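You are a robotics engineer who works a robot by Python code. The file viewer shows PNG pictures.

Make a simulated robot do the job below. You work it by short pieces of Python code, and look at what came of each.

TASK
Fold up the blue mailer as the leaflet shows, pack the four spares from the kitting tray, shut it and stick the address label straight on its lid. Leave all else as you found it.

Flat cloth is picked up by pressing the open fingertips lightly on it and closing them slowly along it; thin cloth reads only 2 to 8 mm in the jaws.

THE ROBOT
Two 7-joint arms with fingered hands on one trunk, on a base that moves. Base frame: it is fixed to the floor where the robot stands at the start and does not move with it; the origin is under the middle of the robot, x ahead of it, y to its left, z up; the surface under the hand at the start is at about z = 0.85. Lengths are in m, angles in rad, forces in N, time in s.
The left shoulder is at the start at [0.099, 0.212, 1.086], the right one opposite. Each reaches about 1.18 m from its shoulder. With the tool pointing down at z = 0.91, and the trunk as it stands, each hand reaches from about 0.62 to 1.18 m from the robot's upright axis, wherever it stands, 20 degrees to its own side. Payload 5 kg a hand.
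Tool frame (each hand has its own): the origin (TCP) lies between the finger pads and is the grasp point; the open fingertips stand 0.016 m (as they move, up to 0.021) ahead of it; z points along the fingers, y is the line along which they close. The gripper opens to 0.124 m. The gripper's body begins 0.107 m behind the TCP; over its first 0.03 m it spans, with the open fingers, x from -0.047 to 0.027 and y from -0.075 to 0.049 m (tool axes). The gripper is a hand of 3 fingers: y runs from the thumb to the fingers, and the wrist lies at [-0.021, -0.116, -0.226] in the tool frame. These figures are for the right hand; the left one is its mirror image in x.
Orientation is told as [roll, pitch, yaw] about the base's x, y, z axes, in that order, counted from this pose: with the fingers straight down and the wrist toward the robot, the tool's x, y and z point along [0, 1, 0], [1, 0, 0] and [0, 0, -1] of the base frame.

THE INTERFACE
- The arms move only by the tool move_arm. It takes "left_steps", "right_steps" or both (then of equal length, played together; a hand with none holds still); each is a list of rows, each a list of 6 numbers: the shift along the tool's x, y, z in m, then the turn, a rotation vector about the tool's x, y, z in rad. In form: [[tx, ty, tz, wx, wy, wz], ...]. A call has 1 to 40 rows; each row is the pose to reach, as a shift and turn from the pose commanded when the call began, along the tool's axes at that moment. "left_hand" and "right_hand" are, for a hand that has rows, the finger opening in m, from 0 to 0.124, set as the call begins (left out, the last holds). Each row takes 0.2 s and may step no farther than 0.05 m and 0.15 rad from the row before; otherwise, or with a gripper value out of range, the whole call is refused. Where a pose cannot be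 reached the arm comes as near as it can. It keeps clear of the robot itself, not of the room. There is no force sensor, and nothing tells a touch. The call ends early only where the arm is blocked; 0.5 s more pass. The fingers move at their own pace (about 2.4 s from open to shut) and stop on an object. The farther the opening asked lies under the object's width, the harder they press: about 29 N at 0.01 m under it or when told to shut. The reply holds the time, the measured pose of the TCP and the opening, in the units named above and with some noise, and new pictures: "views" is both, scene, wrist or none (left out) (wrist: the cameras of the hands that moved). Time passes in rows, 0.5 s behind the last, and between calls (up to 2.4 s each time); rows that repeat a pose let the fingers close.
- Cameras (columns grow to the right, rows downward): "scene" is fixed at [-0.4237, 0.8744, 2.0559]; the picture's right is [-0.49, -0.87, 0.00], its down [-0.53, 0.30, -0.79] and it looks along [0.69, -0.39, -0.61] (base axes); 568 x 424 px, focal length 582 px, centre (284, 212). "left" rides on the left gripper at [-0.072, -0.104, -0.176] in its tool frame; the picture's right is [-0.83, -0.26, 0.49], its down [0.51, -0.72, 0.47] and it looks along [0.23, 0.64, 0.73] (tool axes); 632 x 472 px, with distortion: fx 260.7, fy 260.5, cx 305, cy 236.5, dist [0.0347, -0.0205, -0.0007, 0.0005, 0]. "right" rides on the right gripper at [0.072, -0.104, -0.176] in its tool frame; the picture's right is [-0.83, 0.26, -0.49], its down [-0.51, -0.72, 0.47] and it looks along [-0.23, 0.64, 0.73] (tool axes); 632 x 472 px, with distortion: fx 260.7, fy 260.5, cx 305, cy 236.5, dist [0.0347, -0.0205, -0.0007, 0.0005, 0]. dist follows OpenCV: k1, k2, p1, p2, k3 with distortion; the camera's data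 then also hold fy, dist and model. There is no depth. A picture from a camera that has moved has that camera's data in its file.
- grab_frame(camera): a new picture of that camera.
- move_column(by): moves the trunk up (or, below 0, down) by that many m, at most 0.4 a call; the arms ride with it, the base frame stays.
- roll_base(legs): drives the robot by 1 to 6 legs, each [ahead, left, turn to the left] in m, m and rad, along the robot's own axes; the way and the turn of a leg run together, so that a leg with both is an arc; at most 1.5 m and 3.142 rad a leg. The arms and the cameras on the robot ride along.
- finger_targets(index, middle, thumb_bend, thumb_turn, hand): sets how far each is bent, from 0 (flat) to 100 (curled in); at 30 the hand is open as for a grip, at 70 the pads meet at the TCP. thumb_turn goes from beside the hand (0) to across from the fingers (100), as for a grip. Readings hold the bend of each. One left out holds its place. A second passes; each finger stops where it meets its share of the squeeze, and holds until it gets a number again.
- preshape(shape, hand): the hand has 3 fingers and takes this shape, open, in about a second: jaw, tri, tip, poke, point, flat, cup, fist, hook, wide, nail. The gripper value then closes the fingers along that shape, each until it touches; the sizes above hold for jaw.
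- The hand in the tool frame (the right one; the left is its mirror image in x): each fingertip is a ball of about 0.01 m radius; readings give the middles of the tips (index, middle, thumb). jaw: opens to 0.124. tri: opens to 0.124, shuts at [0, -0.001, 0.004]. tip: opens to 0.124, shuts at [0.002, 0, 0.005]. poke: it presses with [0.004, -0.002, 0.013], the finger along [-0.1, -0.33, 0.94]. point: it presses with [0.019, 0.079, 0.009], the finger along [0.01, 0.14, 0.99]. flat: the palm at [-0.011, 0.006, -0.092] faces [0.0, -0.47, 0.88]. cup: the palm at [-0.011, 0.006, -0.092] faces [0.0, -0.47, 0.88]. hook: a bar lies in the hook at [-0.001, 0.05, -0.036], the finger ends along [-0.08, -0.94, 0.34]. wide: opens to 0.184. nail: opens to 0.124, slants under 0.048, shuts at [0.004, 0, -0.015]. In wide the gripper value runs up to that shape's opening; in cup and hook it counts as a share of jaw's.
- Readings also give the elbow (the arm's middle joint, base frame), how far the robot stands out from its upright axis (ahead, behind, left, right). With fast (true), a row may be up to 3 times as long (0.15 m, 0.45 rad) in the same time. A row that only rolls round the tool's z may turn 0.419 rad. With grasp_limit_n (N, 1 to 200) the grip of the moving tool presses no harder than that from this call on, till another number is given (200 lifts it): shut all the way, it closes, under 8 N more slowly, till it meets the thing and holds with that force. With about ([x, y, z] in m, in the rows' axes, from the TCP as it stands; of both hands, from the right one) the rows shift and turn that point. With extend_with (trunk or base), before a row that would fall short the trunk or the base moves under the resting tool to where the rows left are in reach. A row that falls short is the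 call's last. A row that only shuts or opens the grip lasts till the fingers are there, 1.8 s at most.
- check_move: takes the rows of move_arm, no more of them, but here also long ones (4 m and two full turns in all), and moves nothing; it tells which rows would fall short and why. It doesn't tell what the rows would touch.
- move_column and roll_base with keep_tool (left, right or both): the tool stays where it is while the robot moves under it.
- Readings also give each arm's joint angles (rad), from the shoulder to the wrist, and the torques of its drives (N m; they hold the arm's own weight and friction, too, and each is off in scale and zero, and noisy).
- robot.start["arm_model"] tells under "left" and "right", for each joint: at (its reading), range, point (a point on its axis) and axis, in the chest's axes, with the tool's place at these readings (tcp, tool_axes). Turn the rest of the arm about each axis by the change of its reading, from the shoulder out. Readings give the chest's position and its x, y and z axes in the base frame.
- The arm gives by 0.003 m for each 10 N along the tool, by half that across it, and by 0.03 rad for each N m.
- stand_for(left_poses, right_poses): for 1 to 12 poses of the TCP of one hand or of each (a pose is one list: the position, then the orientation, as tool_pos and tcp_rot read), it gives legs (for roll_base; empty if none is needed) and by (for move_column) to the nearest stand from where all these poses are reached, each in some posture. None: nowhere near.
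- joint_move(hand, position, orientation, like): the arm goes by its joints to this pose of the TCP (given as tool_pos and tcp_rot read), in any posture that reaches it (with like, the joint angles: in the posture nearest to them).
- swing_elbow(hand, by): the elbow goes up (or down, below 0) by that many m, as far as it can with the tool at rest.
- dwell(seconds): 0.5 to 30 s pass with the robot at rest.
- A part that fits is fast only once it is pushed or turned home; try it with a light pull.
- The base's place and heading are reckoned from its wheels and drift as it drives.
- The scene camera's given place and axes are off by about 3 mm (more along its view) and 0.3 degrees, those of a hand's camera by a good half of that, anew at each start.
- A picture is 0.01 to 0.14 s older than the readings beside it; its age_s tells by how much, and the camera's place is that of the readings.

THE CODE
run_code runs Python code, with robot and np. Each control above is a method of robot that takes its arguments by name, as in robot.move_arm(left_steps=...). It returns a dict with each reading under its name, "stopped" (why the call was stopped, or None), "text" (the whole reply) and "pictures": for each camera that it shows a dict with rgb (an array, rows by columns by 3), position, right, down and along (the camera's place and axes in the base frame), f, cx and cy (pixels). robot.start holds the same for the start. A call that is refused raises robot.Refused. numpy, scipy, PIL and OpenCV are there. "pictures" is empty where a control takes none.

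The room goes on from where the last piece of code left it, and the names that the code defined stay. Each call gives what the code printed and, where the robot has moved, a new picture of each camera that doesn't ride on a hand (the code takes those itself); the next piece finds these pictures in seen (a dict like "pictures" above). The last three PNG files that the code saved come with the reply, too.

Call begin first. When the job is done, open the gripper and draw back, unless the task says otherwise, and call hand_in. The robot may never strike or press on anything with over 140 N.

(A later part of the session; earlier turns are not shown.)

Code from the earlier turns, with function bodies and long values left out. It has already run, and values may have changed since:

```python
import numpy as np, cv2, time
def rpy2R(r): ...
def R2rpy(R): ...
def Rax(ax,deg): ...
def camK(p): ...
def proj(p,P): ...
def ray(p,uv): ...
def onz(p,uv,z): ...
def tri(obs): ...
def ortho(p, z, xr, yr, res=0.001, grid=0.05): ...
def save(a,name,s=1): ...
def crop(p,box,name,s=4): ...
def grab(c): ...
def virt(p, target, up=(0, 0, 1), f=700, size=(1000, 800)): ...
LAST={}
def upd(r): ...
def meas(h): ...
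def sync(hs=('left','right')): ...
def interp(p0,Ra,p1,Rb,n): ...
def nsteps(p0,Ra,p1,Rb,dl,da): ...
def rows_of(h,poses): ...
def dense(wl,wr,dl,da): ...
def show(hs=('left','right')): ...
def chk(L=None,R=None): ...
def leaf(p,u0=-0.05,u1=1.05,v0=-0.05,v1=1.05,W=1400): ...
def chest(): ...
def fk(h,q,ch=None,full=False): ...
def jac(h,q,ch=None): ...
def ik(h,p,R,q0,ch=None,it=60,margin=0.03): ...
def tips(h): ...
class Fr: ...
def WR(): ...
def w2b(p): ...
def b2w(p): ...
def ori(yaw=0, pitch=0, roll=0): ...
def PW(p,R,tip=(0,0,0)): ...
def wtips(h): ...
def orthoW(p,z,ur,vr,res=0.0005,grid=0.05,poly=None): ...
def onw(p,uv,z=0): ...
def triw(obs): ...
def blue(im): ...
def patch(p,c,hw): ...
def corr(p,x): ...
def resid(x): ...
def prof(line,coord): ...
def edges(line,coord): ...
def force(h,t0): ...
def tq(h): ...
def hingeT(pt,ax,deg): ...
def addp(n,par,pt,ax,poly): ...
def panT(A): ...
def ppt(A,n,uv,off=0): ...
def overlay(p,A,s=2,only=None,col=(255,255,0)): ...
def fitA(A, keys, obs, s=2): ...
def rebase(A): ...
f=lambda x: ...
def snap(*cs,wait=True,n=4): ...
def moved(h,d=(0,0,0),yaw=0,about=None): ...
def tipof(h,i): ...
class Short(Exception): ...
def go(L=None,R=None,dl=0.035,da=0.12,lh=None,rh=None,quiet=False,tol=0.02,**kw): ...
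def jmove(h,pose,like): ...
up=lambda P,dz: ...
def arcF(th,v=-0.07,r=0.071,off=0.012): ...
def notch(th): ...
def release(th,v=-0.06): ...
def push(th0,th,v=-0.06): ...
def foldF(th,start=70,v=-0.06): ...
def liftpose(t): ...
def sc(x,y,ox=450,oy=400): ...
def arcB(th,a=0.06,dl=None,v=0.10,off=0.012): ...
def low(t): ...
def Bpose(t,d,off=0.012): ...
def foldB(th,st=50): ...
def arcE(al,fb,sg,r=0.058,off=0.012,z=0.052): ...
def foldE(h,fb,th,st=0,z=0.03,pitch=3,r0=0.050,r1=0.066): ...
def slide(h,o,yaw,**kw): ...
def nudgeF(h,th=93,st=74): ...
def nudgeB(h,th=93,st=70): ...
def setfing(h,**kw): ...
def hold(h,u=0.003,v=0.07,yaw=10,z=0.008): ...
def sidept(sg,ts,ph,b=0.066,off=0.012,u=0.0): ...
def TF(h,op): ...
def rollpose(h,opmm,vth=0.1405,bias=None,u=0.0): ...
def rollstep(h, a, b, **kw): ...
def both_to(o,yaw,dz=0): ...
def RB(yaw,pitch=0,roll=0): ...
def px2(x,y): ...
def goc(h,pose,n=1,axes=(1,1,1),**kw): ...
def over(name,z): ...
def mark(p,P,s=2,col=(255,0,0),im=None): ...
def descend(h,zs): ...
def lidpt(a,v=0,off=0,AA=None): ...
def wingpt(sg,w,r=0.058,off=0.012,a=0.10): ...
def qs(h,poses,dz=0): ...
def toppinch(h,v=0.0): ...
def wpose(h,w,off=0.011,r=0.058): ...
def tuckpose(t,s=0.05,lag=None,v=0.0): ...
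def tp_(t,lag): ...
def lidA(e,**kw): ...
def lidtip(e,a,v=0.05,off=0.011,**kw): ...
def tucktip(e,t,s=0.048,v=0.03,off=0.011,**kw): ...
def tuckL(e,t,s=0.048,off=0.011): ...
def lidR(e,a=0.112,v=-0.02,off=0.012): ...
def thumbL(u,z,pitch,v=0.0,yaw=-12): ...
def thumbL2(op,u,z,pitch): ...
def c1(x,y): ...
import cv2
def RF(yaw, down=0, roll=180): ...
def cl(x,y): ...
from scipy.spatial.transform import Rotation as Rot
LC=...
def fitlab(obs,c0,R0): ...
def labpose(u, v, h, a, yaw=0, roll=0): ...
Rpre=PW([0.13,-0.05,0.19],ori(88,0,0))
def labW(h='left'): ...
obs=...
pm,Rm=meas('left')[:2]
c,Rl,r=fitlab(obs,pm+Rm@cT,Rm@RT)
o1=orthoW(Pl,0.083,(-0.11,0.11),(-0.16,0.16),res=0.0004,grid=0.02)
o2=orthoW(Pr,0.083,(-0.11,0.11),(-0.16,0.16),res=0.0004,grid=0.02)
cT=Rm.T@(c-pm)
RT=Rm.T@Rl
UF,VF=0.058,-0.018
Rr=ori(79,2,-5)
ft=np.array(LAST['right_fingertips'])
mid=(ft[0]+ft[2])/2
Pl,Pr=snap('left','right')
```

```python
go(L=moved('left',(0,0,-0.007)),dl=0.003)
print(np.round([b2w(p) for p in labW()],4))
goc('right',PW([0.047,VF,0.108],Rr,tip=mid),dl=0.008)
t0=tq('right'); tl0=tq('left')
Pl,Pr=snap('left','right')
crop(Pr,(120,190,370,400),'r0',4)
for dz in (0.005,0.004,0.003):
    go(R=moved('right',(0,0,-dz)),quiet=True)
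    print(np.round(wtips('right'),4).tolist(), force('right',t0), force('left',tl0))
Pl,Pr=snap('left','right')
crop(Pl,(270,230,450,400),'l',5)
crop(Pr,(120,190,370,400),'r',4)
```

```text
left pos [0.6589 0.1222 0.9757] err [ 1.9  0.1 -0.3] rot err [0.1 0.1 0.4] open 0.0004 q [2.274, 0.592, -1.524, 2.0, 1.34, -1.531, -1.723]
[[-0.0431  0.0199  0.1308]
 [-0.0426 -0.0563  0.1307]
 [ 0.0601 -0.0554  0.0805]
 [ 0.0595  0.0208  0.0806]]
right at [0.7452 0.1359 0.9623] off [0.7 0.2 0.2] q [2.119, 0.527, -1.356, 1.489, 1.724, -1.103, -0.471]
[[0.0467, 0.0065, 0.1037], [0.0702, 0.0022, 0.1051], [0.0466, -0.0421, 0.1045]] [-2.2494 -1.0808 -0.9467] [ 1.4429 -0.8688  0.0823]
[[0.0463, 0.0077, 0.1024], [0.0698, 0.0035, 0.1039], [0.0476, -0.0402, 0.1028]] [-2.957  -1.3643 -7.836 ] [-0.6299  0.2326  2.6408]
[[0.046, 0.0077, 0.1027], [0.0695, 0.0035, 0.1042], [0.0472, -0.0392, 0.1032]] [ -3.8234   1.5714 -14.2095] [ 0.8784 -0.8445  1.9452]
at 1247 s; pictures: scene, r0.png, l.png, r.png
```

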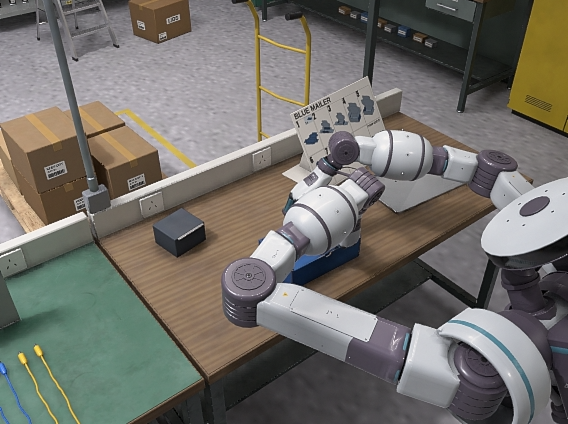

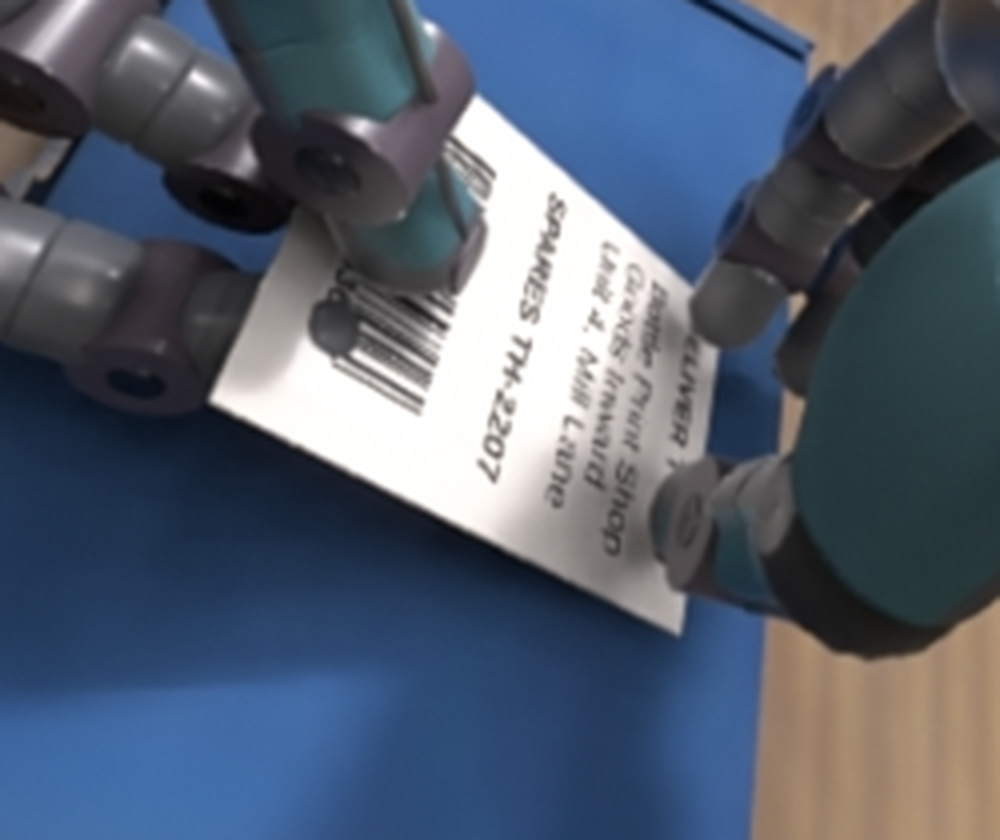

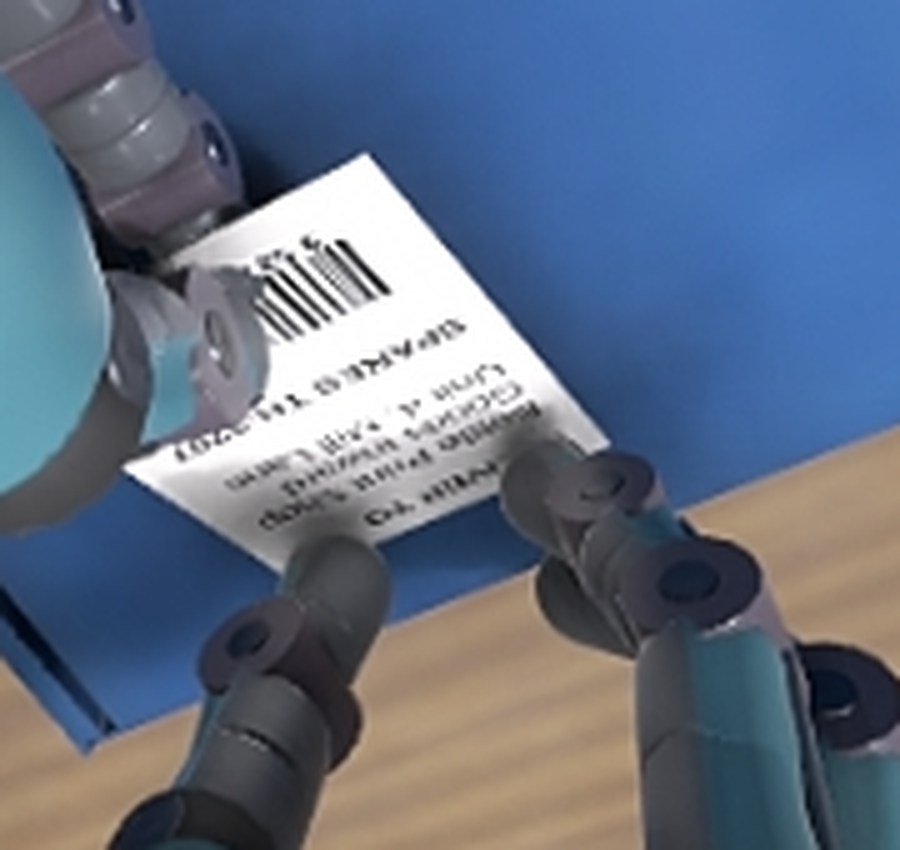

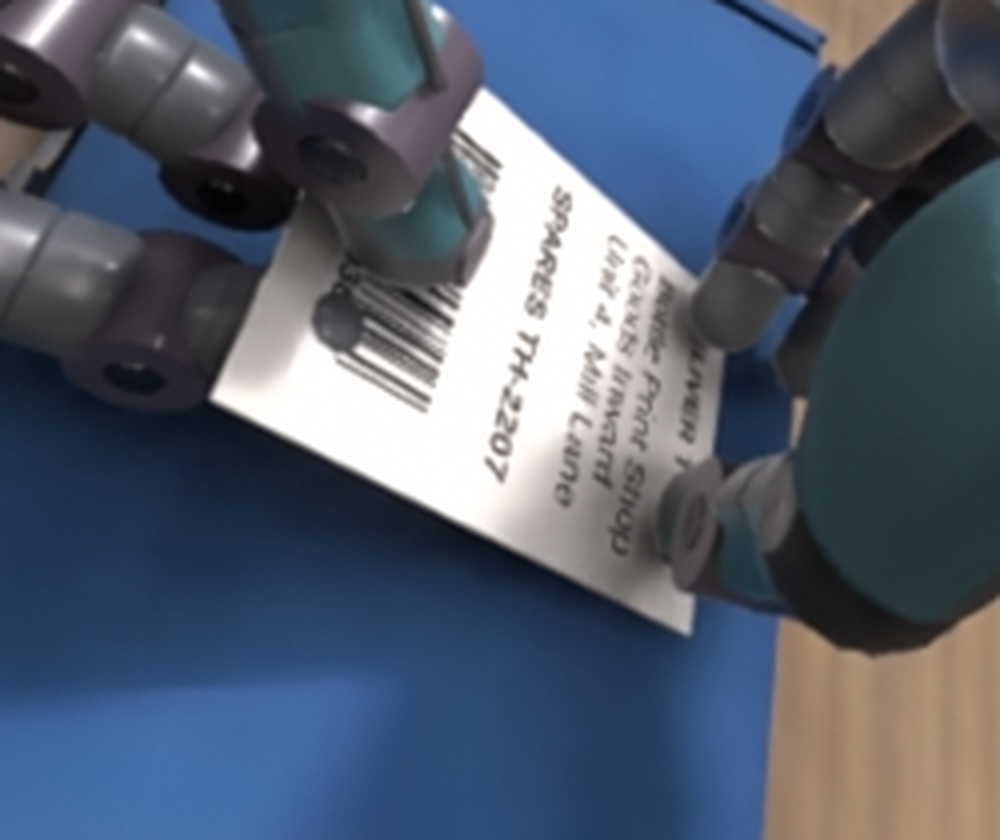

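```python
go(R=moved('right',(0,0,0.002)),quiet=True)
print(force('right',t0))
upd(robot.finger_targets(thumb_bend=55,hand='left'))
print(LAST['left_fingertips'],LAST['left_bend'])
Pr=snap('right'); crop(Pr,(120,190,370,400),'r0',4)
go(L=moved('left',(-0.016,0,-0.003)),dl=0.003)
print(np.round(wtips('right'),4).tolist(), force('right',t0), force('left',tl0)); print(wtips('left'))
Pl,Pr=snap('left','right')
crop(Pl,(270,230,450,400),'l',5)
crop(Pr,(120,190,370,400),'r',4)
```

```text
[-5.0115  0.6023 -8.6441]
[[-0.0084, 0.0071, 0.0049], [0.016, 0.0091, 0.0051], [0.0025, -0.0319, 0.0027]] [70.0, 70.0, 60.0, 100.0]
left pos [0.642  0.1214 0.9715] err [ 0.9  1.1 -1.5] rot err [-0.   0.2  0.1] open 0.0257 q [2.267, 0.6, -1.522, 2.042, 1.333, -1.539, -1.691]
[[0.047, 0.0086, 0.1023], [0.0705, 0.0044, 0.1038], [0.0465, -0.0383, 0.1028]] [-5.0667 -0.8072 -6.18  ] [ 0.929  -0.603   0.9951]
[[-0.0523 -0.0128  0.1117]
 [-0.0526 -0.0372  0.1118]
 [-0.0335 -0.0208  0.1463]]
at 1251 s; pictures: scene, r0.png, l.png, r.png
```

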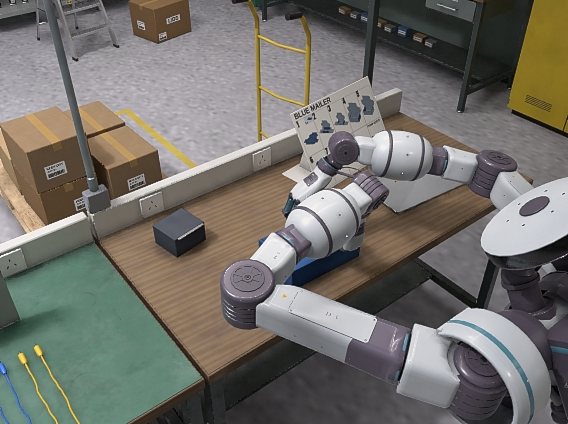

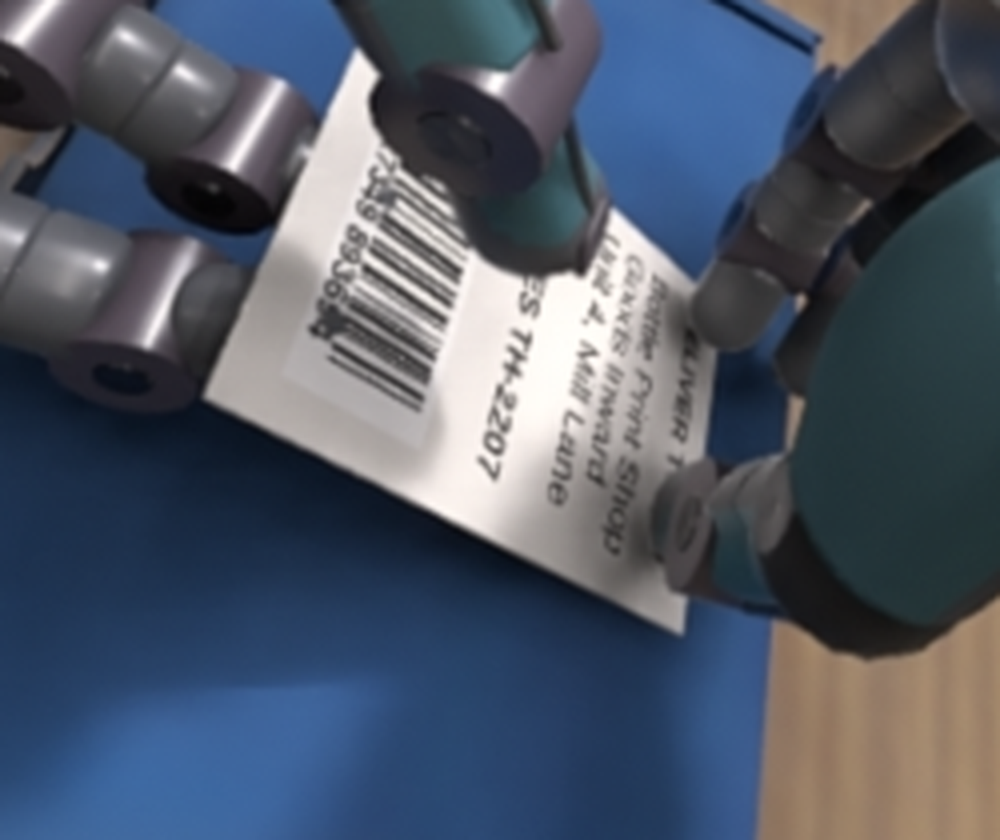

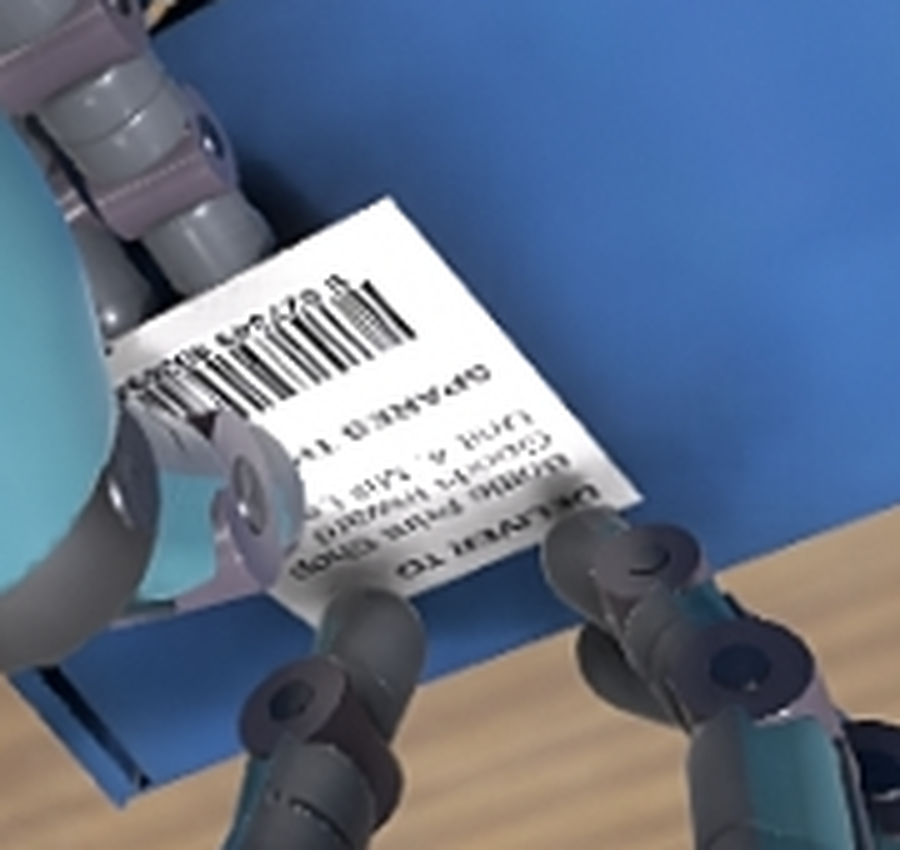

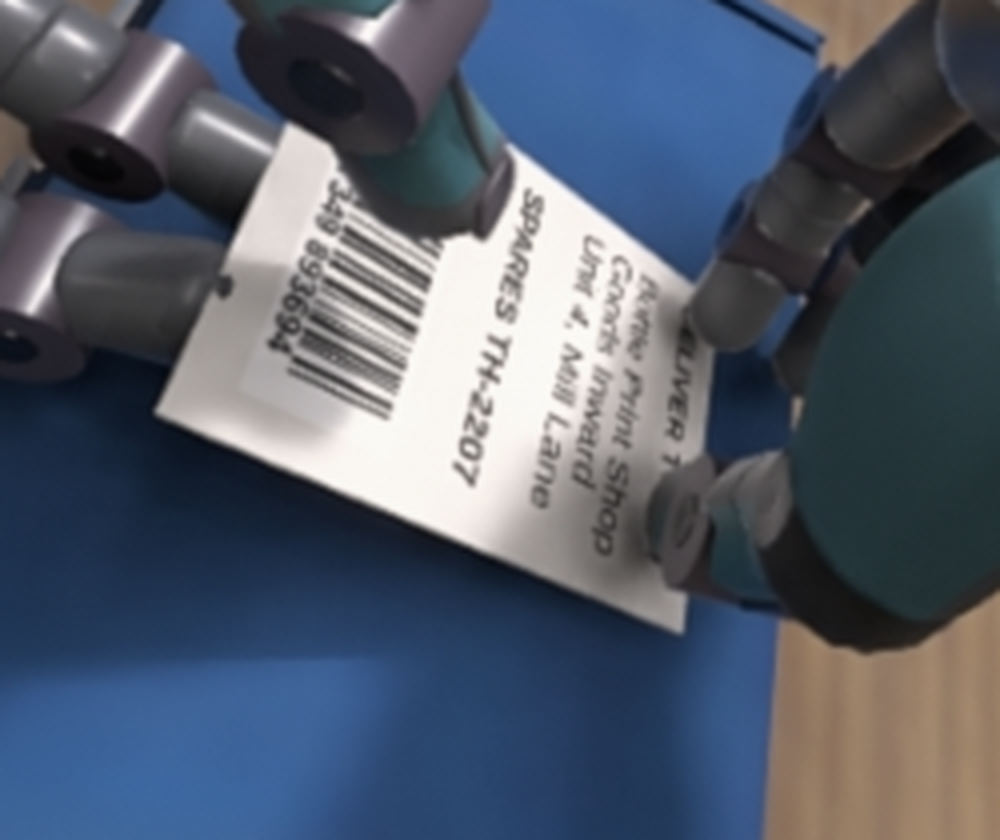

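```python
go(L=moved('left',(-0.012,0,-0.002)),R=moved('right',(0,0,-0.0015)),dl=0.002)
print(np.round(wtips('right'),4).tolist(), force('right',t0), force('left',tl0)); print(wtips('left'))
Pr=snap('right'); crop(Pr,(100,190,370,400),'r0',4)
go(L=moved('left',(-0.014,0,0)),R=moved('right',(0,0,-0.001)),dl=0.002)
print(np.round(wtips('right'),4).tolist(), force('right',t0), force('left',tl0)); print(wtips('left'))
Pl,Pr=snap('left','right')
crop(Pl,(270,230,450,400),'l',5)
crop(Pr,(100,190,370,400),'r',4)
```

```text
left pos [0.6294 0.1178 0.9707] err [ 0.2 -1.2 -0.3] rot err [-0.   0.2  0.1] open 0.0258 q [2.271, 0.602, -1.532, 2.068, 1.333, -1.538, -1.665]
right pos [0.7427 0.1363 0.9539] err [-0.6  0.9  2.9] rot err [-0.2  0.1  0. ] open 0.0253 q [2.105, 0.525, -1.356, 1.491, 1.712, -1.098, -0.473]
[[0.0454, 0.0071, 0.0994], [0.0688, 0.0029, 0.1008], [0.0455, -0.0391, 0.1007]] [-2.9069 -0.9929 -7.0174] [ 0.5997 -1.2683 -0.6053]
[[-0.0652 -0.015   0.1109]
 [-0.0655 -0.0394  0.111 ]
 [-0.0464 -0.023   0.1455]]
left pos [0.6143 0.1172 0.9716] err [-1.  -0.3  0.6] rot err [-0.   0.2  0.1] open 0.028 q [2.271, 0.611, -1.527, 2.107, 1.335, -1.548, -1.637]
right pos [0.7437 0.1352 0.9509] err [ 0.4 -0.2  0.9] rot err [-0.1  0.4 -0. ] open 0.0251 q [2.1, 0.527, -1.358, 1.494, 1.71, -1.094, -0.471]
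[[0.0462, 0.0059, 0.0964], [0.0697, 0.0017, 0.0978], [0.0469, -0.0417, 0.0957]] [-0.3217 -0.4619 -2.2977] [ 1.8528 -0.6934 -3.8081]
[[-0.0803 -0.014   0.1118]
 [-0.0803 -0.0385  0.1129]
 [-0.0596 -0.023   0.1492]]
at 1256 s; pictures: scene, r0.png, l.png, r.png
```

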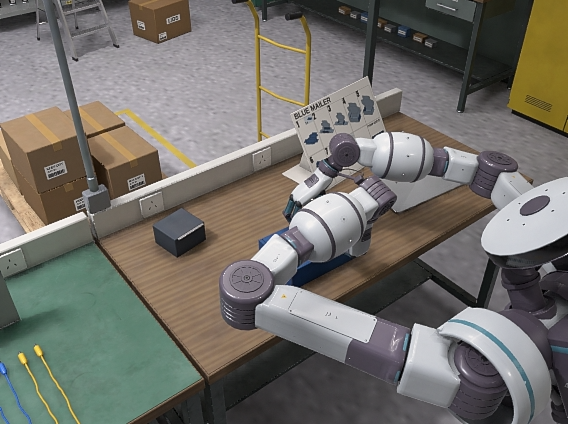

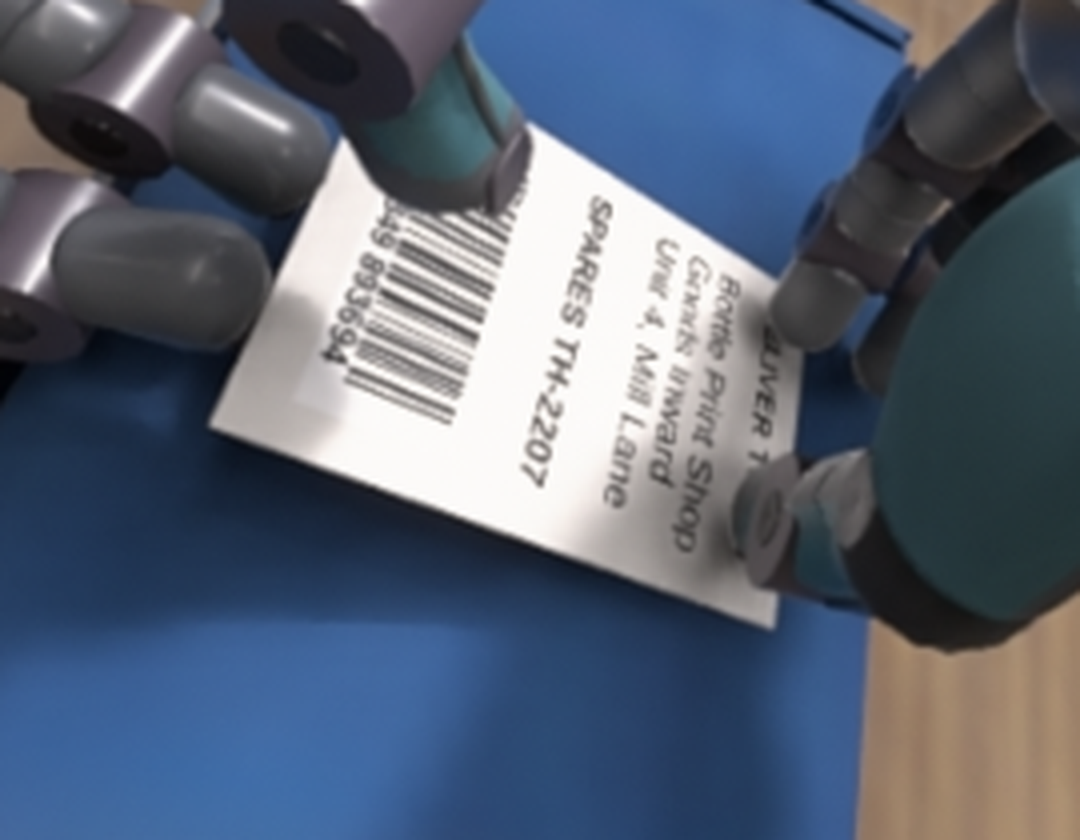

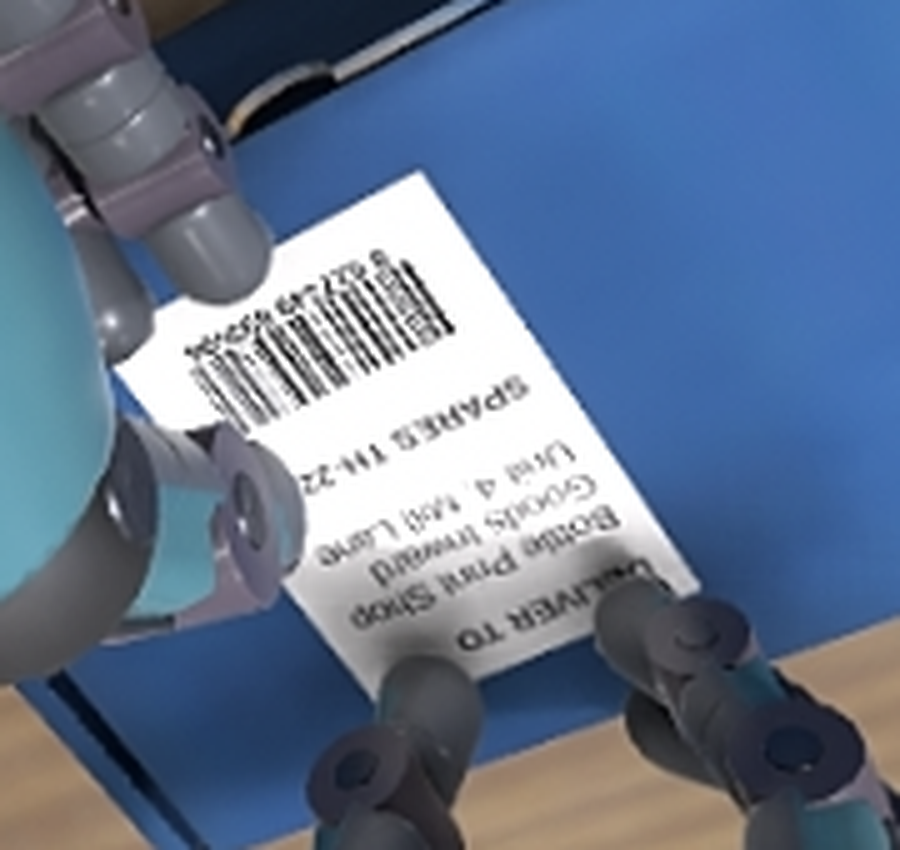

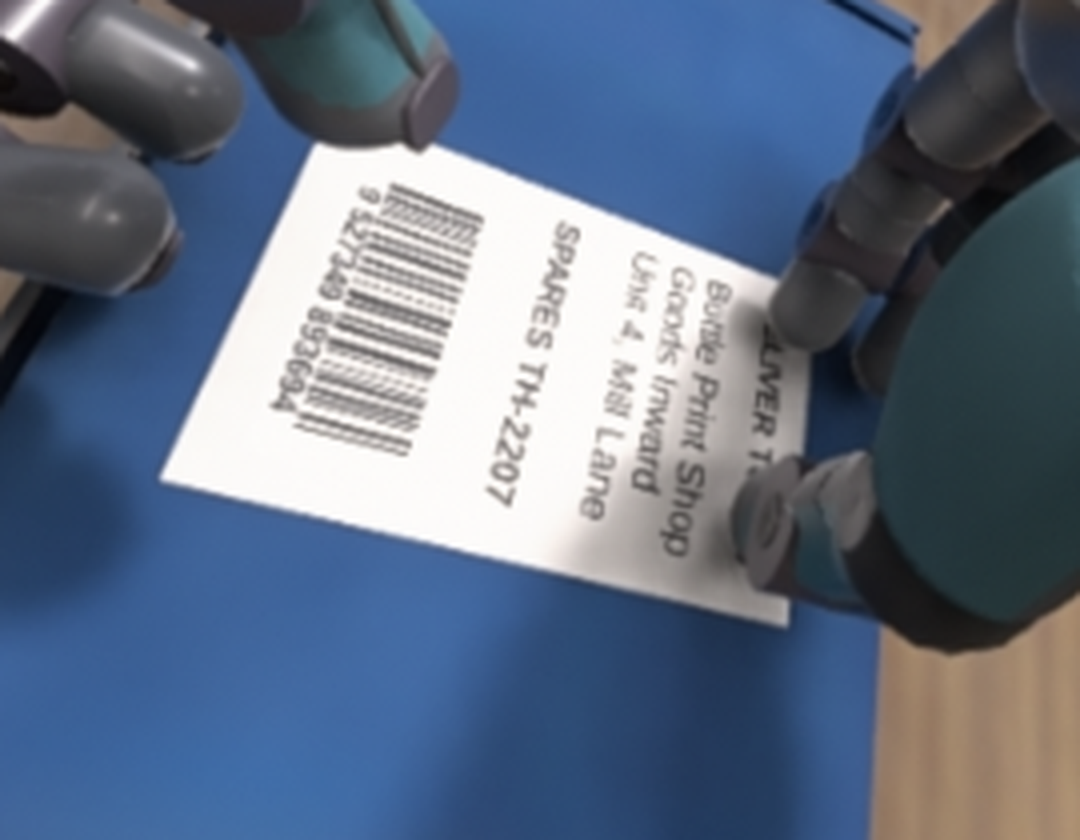

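```python
go(L=moved('left',(-0.02,0.0,0.03)),dl=0.015)
go(L=moved('left',(-0.02,-0.02,0.04)),dl=0.02)
Pl,Pr=snap('left','right')
o1=orthoW(Pl,0.082,(-0.11,0.11),(-0.16,0.16),res=0.0003,grid=0.02); save(o1,'o1')
o2=orthoW(Pr,0.082,(-0.11,0.11),(-0.16,0.16),res=0.0003,grid=0.02); save(o2,'o2')
```

```text
left pos [0.5949 0.1164 1.0013] err [-0.5  1.1  0.3] rot err [-0.1  0.1  0.1] open 0.028 q [2.304, 0.614, -1.489, 2.143, 1.389, -1.588, -1.611]
left pos [0.5788 0.0929 1.0401] err [ 1.1 -0.3 -0.9] rot err [-0.1  0.2  0.1] open 0.028 q [2.351, 0.569, -1.44, 2.145, 1.461, -1.641, -1.566]
at 1258 s; pictures: scene, o1.png, o2.png
```

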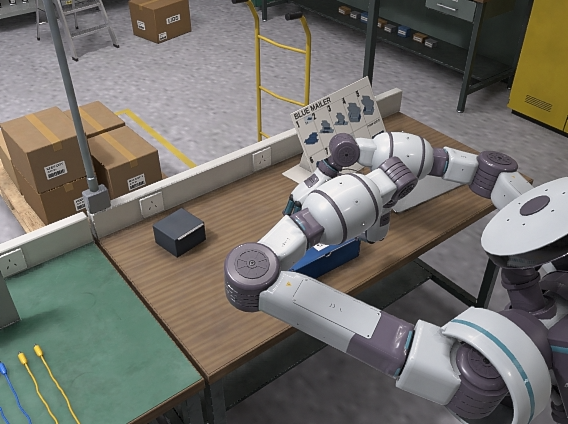

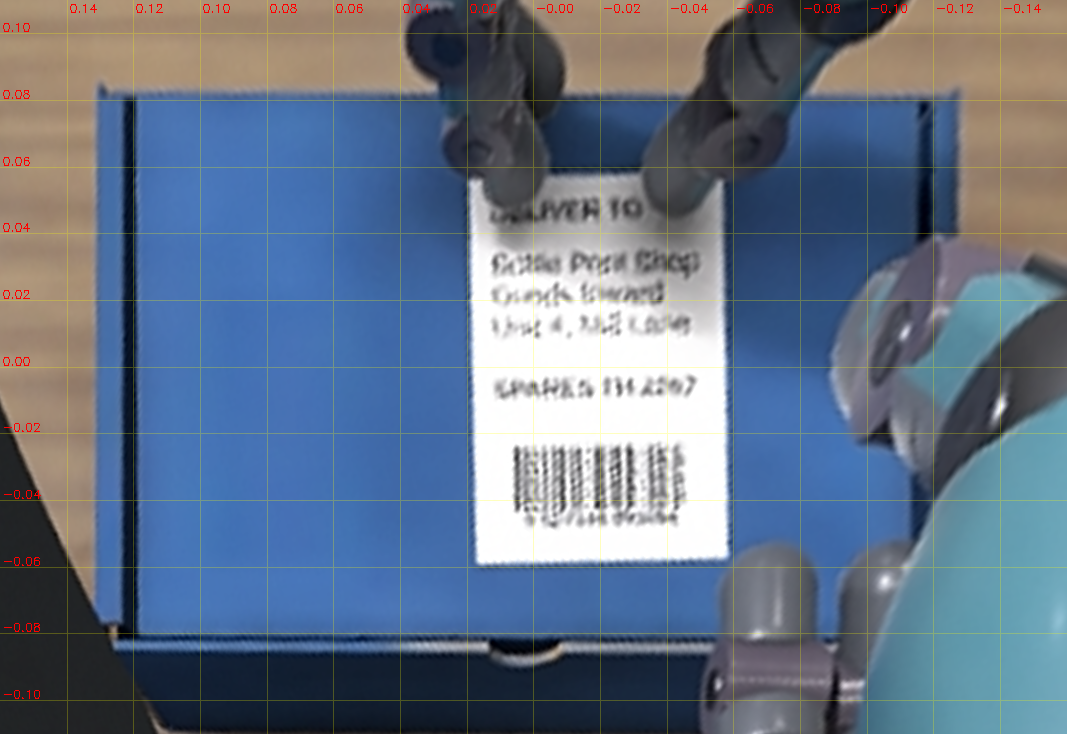

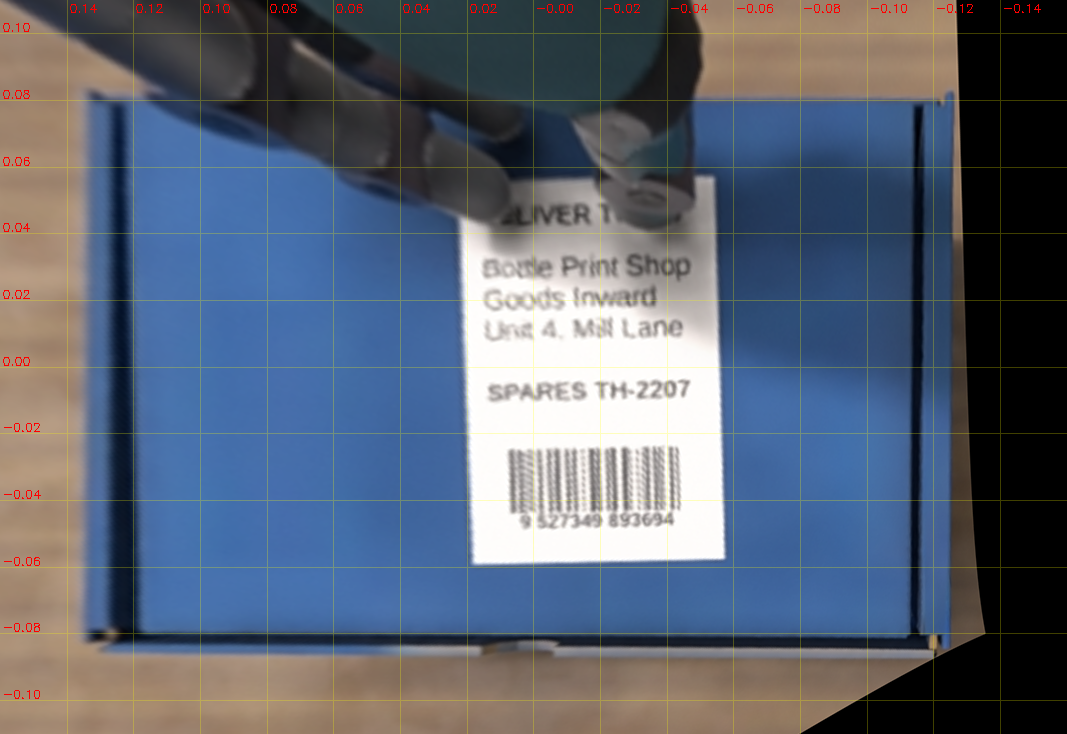

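```python
def label_angle(p,name=None):
    res=0.00025
    o=orthoW(p,0.081,(-0.11,0.11),(-0.16,0.16),res=res,grid=10)
    o=np.array(o)[...,:3]
    if name: save(o,name)
    return o
def edgefit(o,rows,c0,c1,ch=0,sign=1,horizontal=False):
    im=o[...,ch].astype(float)
    if horizontal: im=im.T
    im=cv2.GaussianBlur(im,(0,0),1.5)
    xs=[];ys=[]
    for r in rows:
        g=sign*np.diff(im[r,c0:c1]); k=int(np.argmax(g)); k0=max(k-5,0); w=np.clip(g[k0:k+6],0,None)**2
        xs.append(c0+k0+0.5+(w*np.arange(len(w))).sum()/w.sum()); ys.append(r)
    a,b=np.polyfit(ys,xs,1)
    return round(np.degrees(np.arctan(a)),2), round(np.mean(xs),1), round(np.std(np.array(xs)-(a*np.array(ys)+b)),2)
def report(p,name=None):
    o=label_angle(p,name)
    print(' label L',edgefit(o,range(330,650,4),520,610,0,1),' R',edgefit(o,range(400,640,4),830,910,0,-1),' near',edgefit(o,range(590,840,4),640,720,0,-1,True))
    print(' lid front',edgefit(o,range(200,560,4),730,790,2,-1,True),' lid left',edgefit(o,range(200,700,4),140,200,2,1))
report(Pl); report(Pr)
go(R=moved('right',(0,0,0),yaw=-1.5,about=[0.0465,-0.018,0.09]))
Pl,Pr=snap('left','right')
report(Pl,'o1'); report(Pr,'o2')
print(np.round(wtips('right'),4).tolist(), force('right',t0))
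```

```text
label L (np.float64(1.11), np.float64(567.5), np.float64(0.25))  R (np.float64(0.71), np.float64(872.7), np.float64(0.28))  near (np.float64(-1.2), np.float64(671.3), np.float64(0.24))
 lid front (np.float64(1.2), np.float64(776.5), np.float64(6.43))  lid left (np.float64(0.3), np.float64(162.4), np.float64(0.3))
 label L (np.float64(2.24), np.float64(556.8), np.float64(0.25))  R (np.float64(1.6), np.float64(864.3), np.float64(0.14))  near (np.float64(-1.24), np.float64(673.8), np.float64(0.09))
 lid front (np.float64(0.29), np.float64(760.4), np.float64(0.16))  lid left (np.float64(1.69), np.float64(153.4), np.float64(0.5))
right pos [0.7438 0.1361 0.9508] err [0.5 0.8 0.8] rot err [-0.3  0.2  0. ] open 0.0256 q [2.103, 0.531, -1.363, 1.501, 1.693, -1.086, -0.438]
 label L (np.float64(1.09), np.float64(567.6), np.float64(0.28))  R (np.float64(0.67), np.float64(872.9), np.float64(0.31))  near (np.float64(-1.12), np.float64(671.0), np.float64(0.39))
 lid front (np.float64(1.47), np.float64(774.4), np.float64(7.67))  lid left (np.float64(0.28), np.float64(162.4), np.float64(0.27))
 label L (np.float64(2.14), np.float64(560.0), np.float64(0.23))  R (np.float64(1.53), np.float64(866.7), np.float64(0.14))  near (np.float64(-1.22), np.float64(668.7), np.float64(0.09))
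 lid front (np.float64(0.28), np.float64(755.1), np.float64(0.14))  lid left (np.float64(1.6), np.float64(157.2), np.float64(0.53))
[[0.047, 0.0069, 0.0962], [0.0704, 0.0021, 0.0976], [0.0458, -0.0404, 0.0973]] [-3.6457 -4.2581 -2.1512]
at 1260 s; pictures: scene, o1.png, o2.png
```

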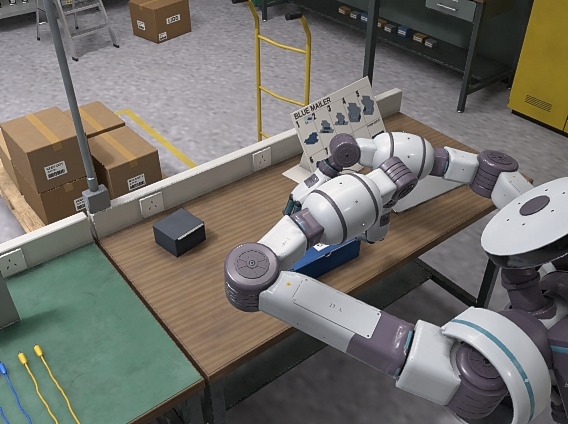

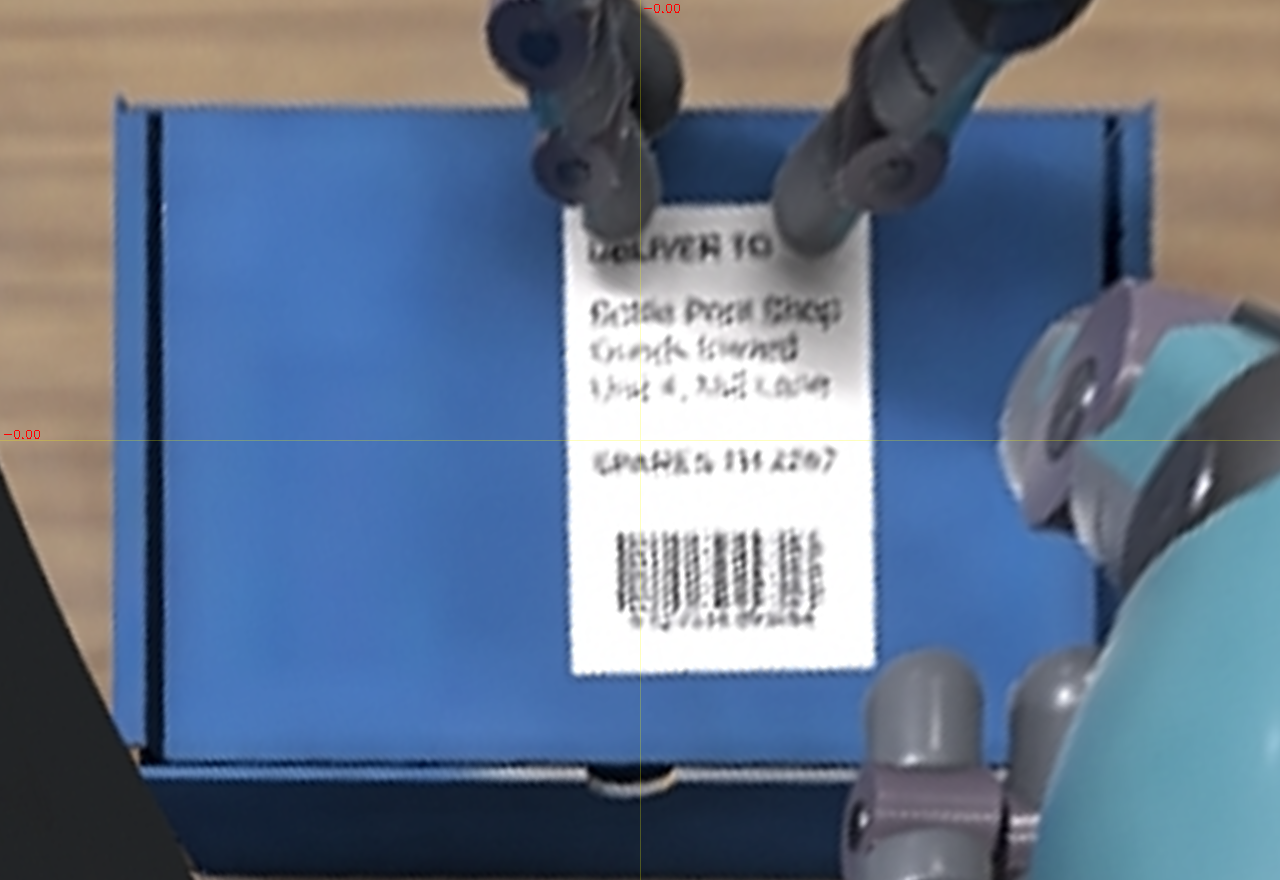

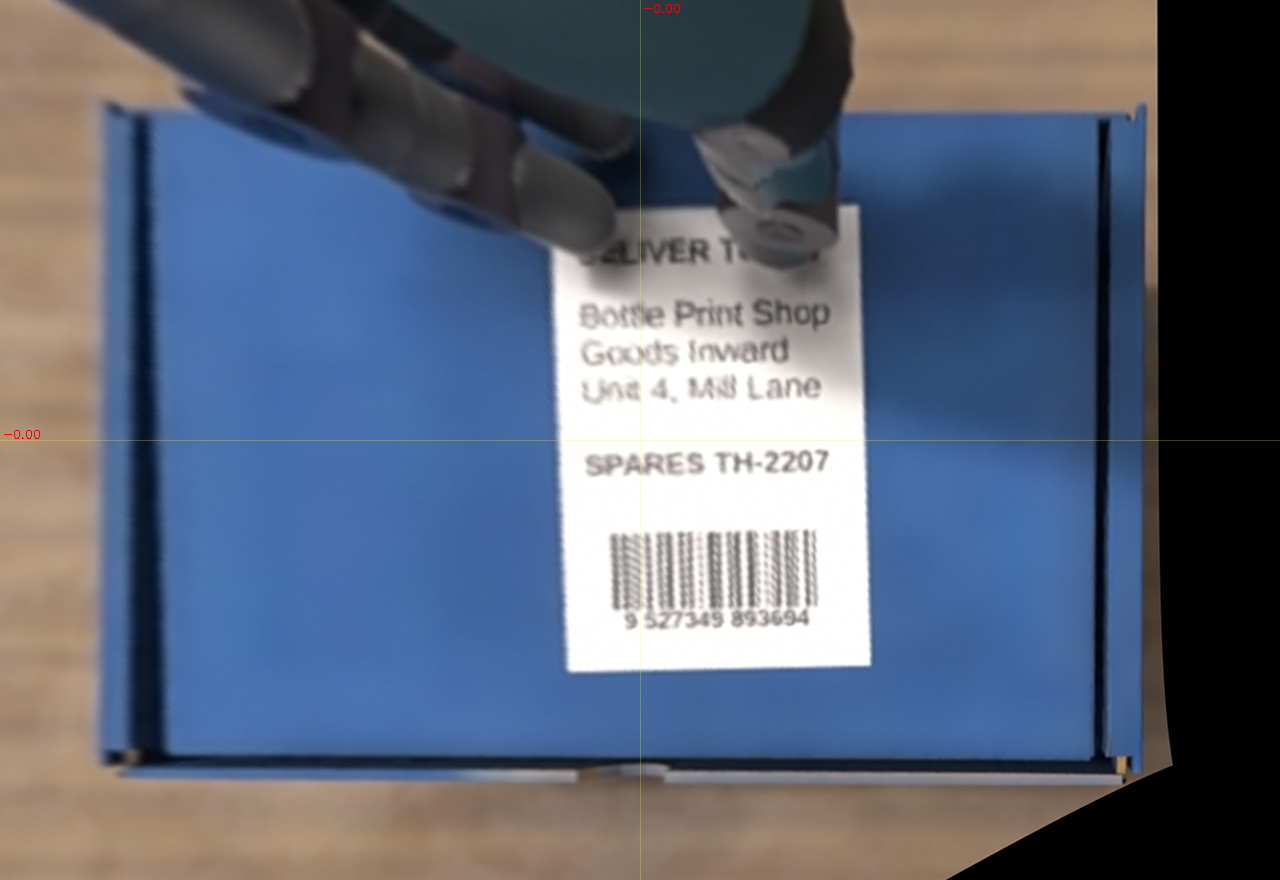

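```python
go(R=moved('right',(0,0,-0.004)))
upd(robot.dwell(seconds=1))
print(np.round(wtips('right'),4).tolist(), force('right',t0))
go(R=moved('right',(0,0,0),yaw=-1.5,about=[0.0465,-0.018,0.09]))
Pl,Pr=snap('left','right')
report(Pl,'o1'); report(Pr)
print(np.round(wtips('right'),4).tolist(), force('right',t0))
```

```text
right pos [0.7434 0.1355 0.9506] err [0.1 0.2 4.6] rot err [-0.2  0.2  0. ] open 0.0266 q [2.101, 0.529, -1.363, 1.503, 1.691, -1.087, -0.438]
[[0.0469, 0.0066, 0.0961], [0.0703, 0.0018, 0.0975], [0.046, -0.0408, 0.0972]] [ -1.3897  -1.1162 -10.0064]
right pos [0.7438 0.1358 0.951 ] err [0.5 0.6 5. ] rot err [-0.1  0.3  0. ] open 0.0254 q [2.101, 0.534, -1.365, 1.511, 1.676, -1.077, -0.403]
 label L (np.float64(1.1), np.float64(571.4), np.float64(0.28))  R (np.float64(0.73), np.float64(877.4), np.float64(0.27))  near (np.float64(-1.1), np.float64(668.9), np.float64(0.27))
 lid front (np.float64(1.09), np.float64(775.7), np.float64(5.1))  lid left (np.float64(0.26), np.float64(164.9), np.float64(0.29))
 label L (np.float64(2.06), np.float64(553.4), np.float64(0.33))  R (np.float64(1.46), np.float64(860.8), np.float64(0.15))  near (np.float64(-1.2), np.float64(667.0), np.float64(0.11))
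 lid front (np.float64(0.27), np.float64(754.1), np.float64(0.16))  lid left (np.float64(1.62), np.float64(149.7), np.float64(0.56))
[[0.0475, 0.0073, 0.0956], [0.0707, 0.0019, 0.097], [0.0463, -0.0405, 0.0953]] [ -0.8511  -0.0196 -11.5968]
at 1262 s; pictures: scene, o1.png
```

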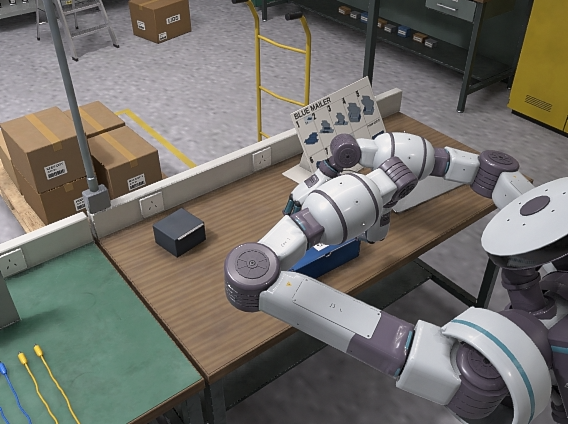

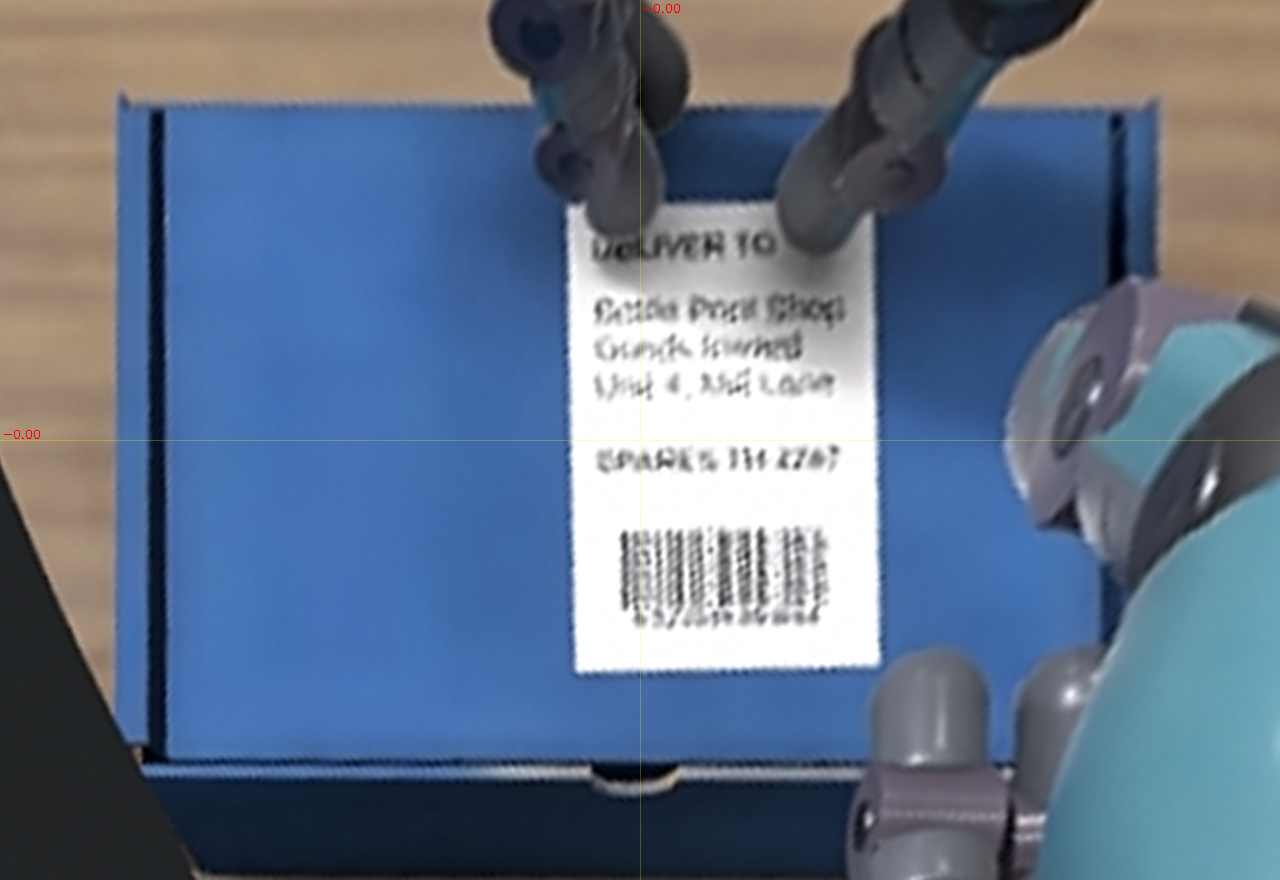

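```python
go(L=moved('left',(0.0,0.16,0.02)))
go(R=moved('right',(0,0,0.016)),dl=0.008,quiet=True)
Rr=ori(79,1,-3)
for u in (0.02,-0.003):
    zs=0.096-(0.046-u)*0.03
    go(R=PW([u,-0.0185,zs+0.012],Rr,tip=mid),quiet=True)
    goc('right',PW([u,-0.0185,zs+0.005],Rr,tip=mid))
    t1=tq('right')
    go(R=moved('right',(0,0,-0.006)),dl=0.003,quiet=True); print(u,np.round(wtips('right')[:,2],4),force('right',t1))
    go(R=moved('right',(0,0,-0.004)),dl=0.002,quiet=True); upd(robot.dwell(seconds=1)); print(u,np.round(wtips('right')[:,2],4),force('right',t1))
    Pl=snap('left')
    go(R=moved('right',(0,0,0.018)),dl=0.009,quiet=True)
save(Pl['rgb'],'l',2)
```

```text
left pos [0.5623 0.2532 1.0601] err [ 2.2  0.9 -0.9] rot err [-0.2  0.1  0.1] open 0.028 q [2.321, 0.923, -1.351, 2.229, 1.513, -1.646, -1.84]
right at [0.7179 0.1322 0.9552] off [ 0.1 -0.1  1.1] q [2.094, 0.55, -1.353, 1.553, 1.712, -1.115, -0.417]
0.02 [0.0946 0.0953 0.0958] [ 2.1676  3.0059 -2.2044]
0.02 [0.0939 0.0945 0.0941] [ 1.0854  3.6271 -8.2355]
right at [0.695  0.1286 0.9535] off [ 0.  -1.1  0.1] q [2.107, 0.581, -1.372, 1.63, 1.703, -1.094, -0.365]
-0.003 [0.0943 0.0949 0.0948] [ 0.557  -1.1054 -2.8313]
-0.003 [0.0941 0.0951 0.0957] [-0.7355 -0.6248 -7.0022]
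at 1277 s; pictures: scene, l.png
```

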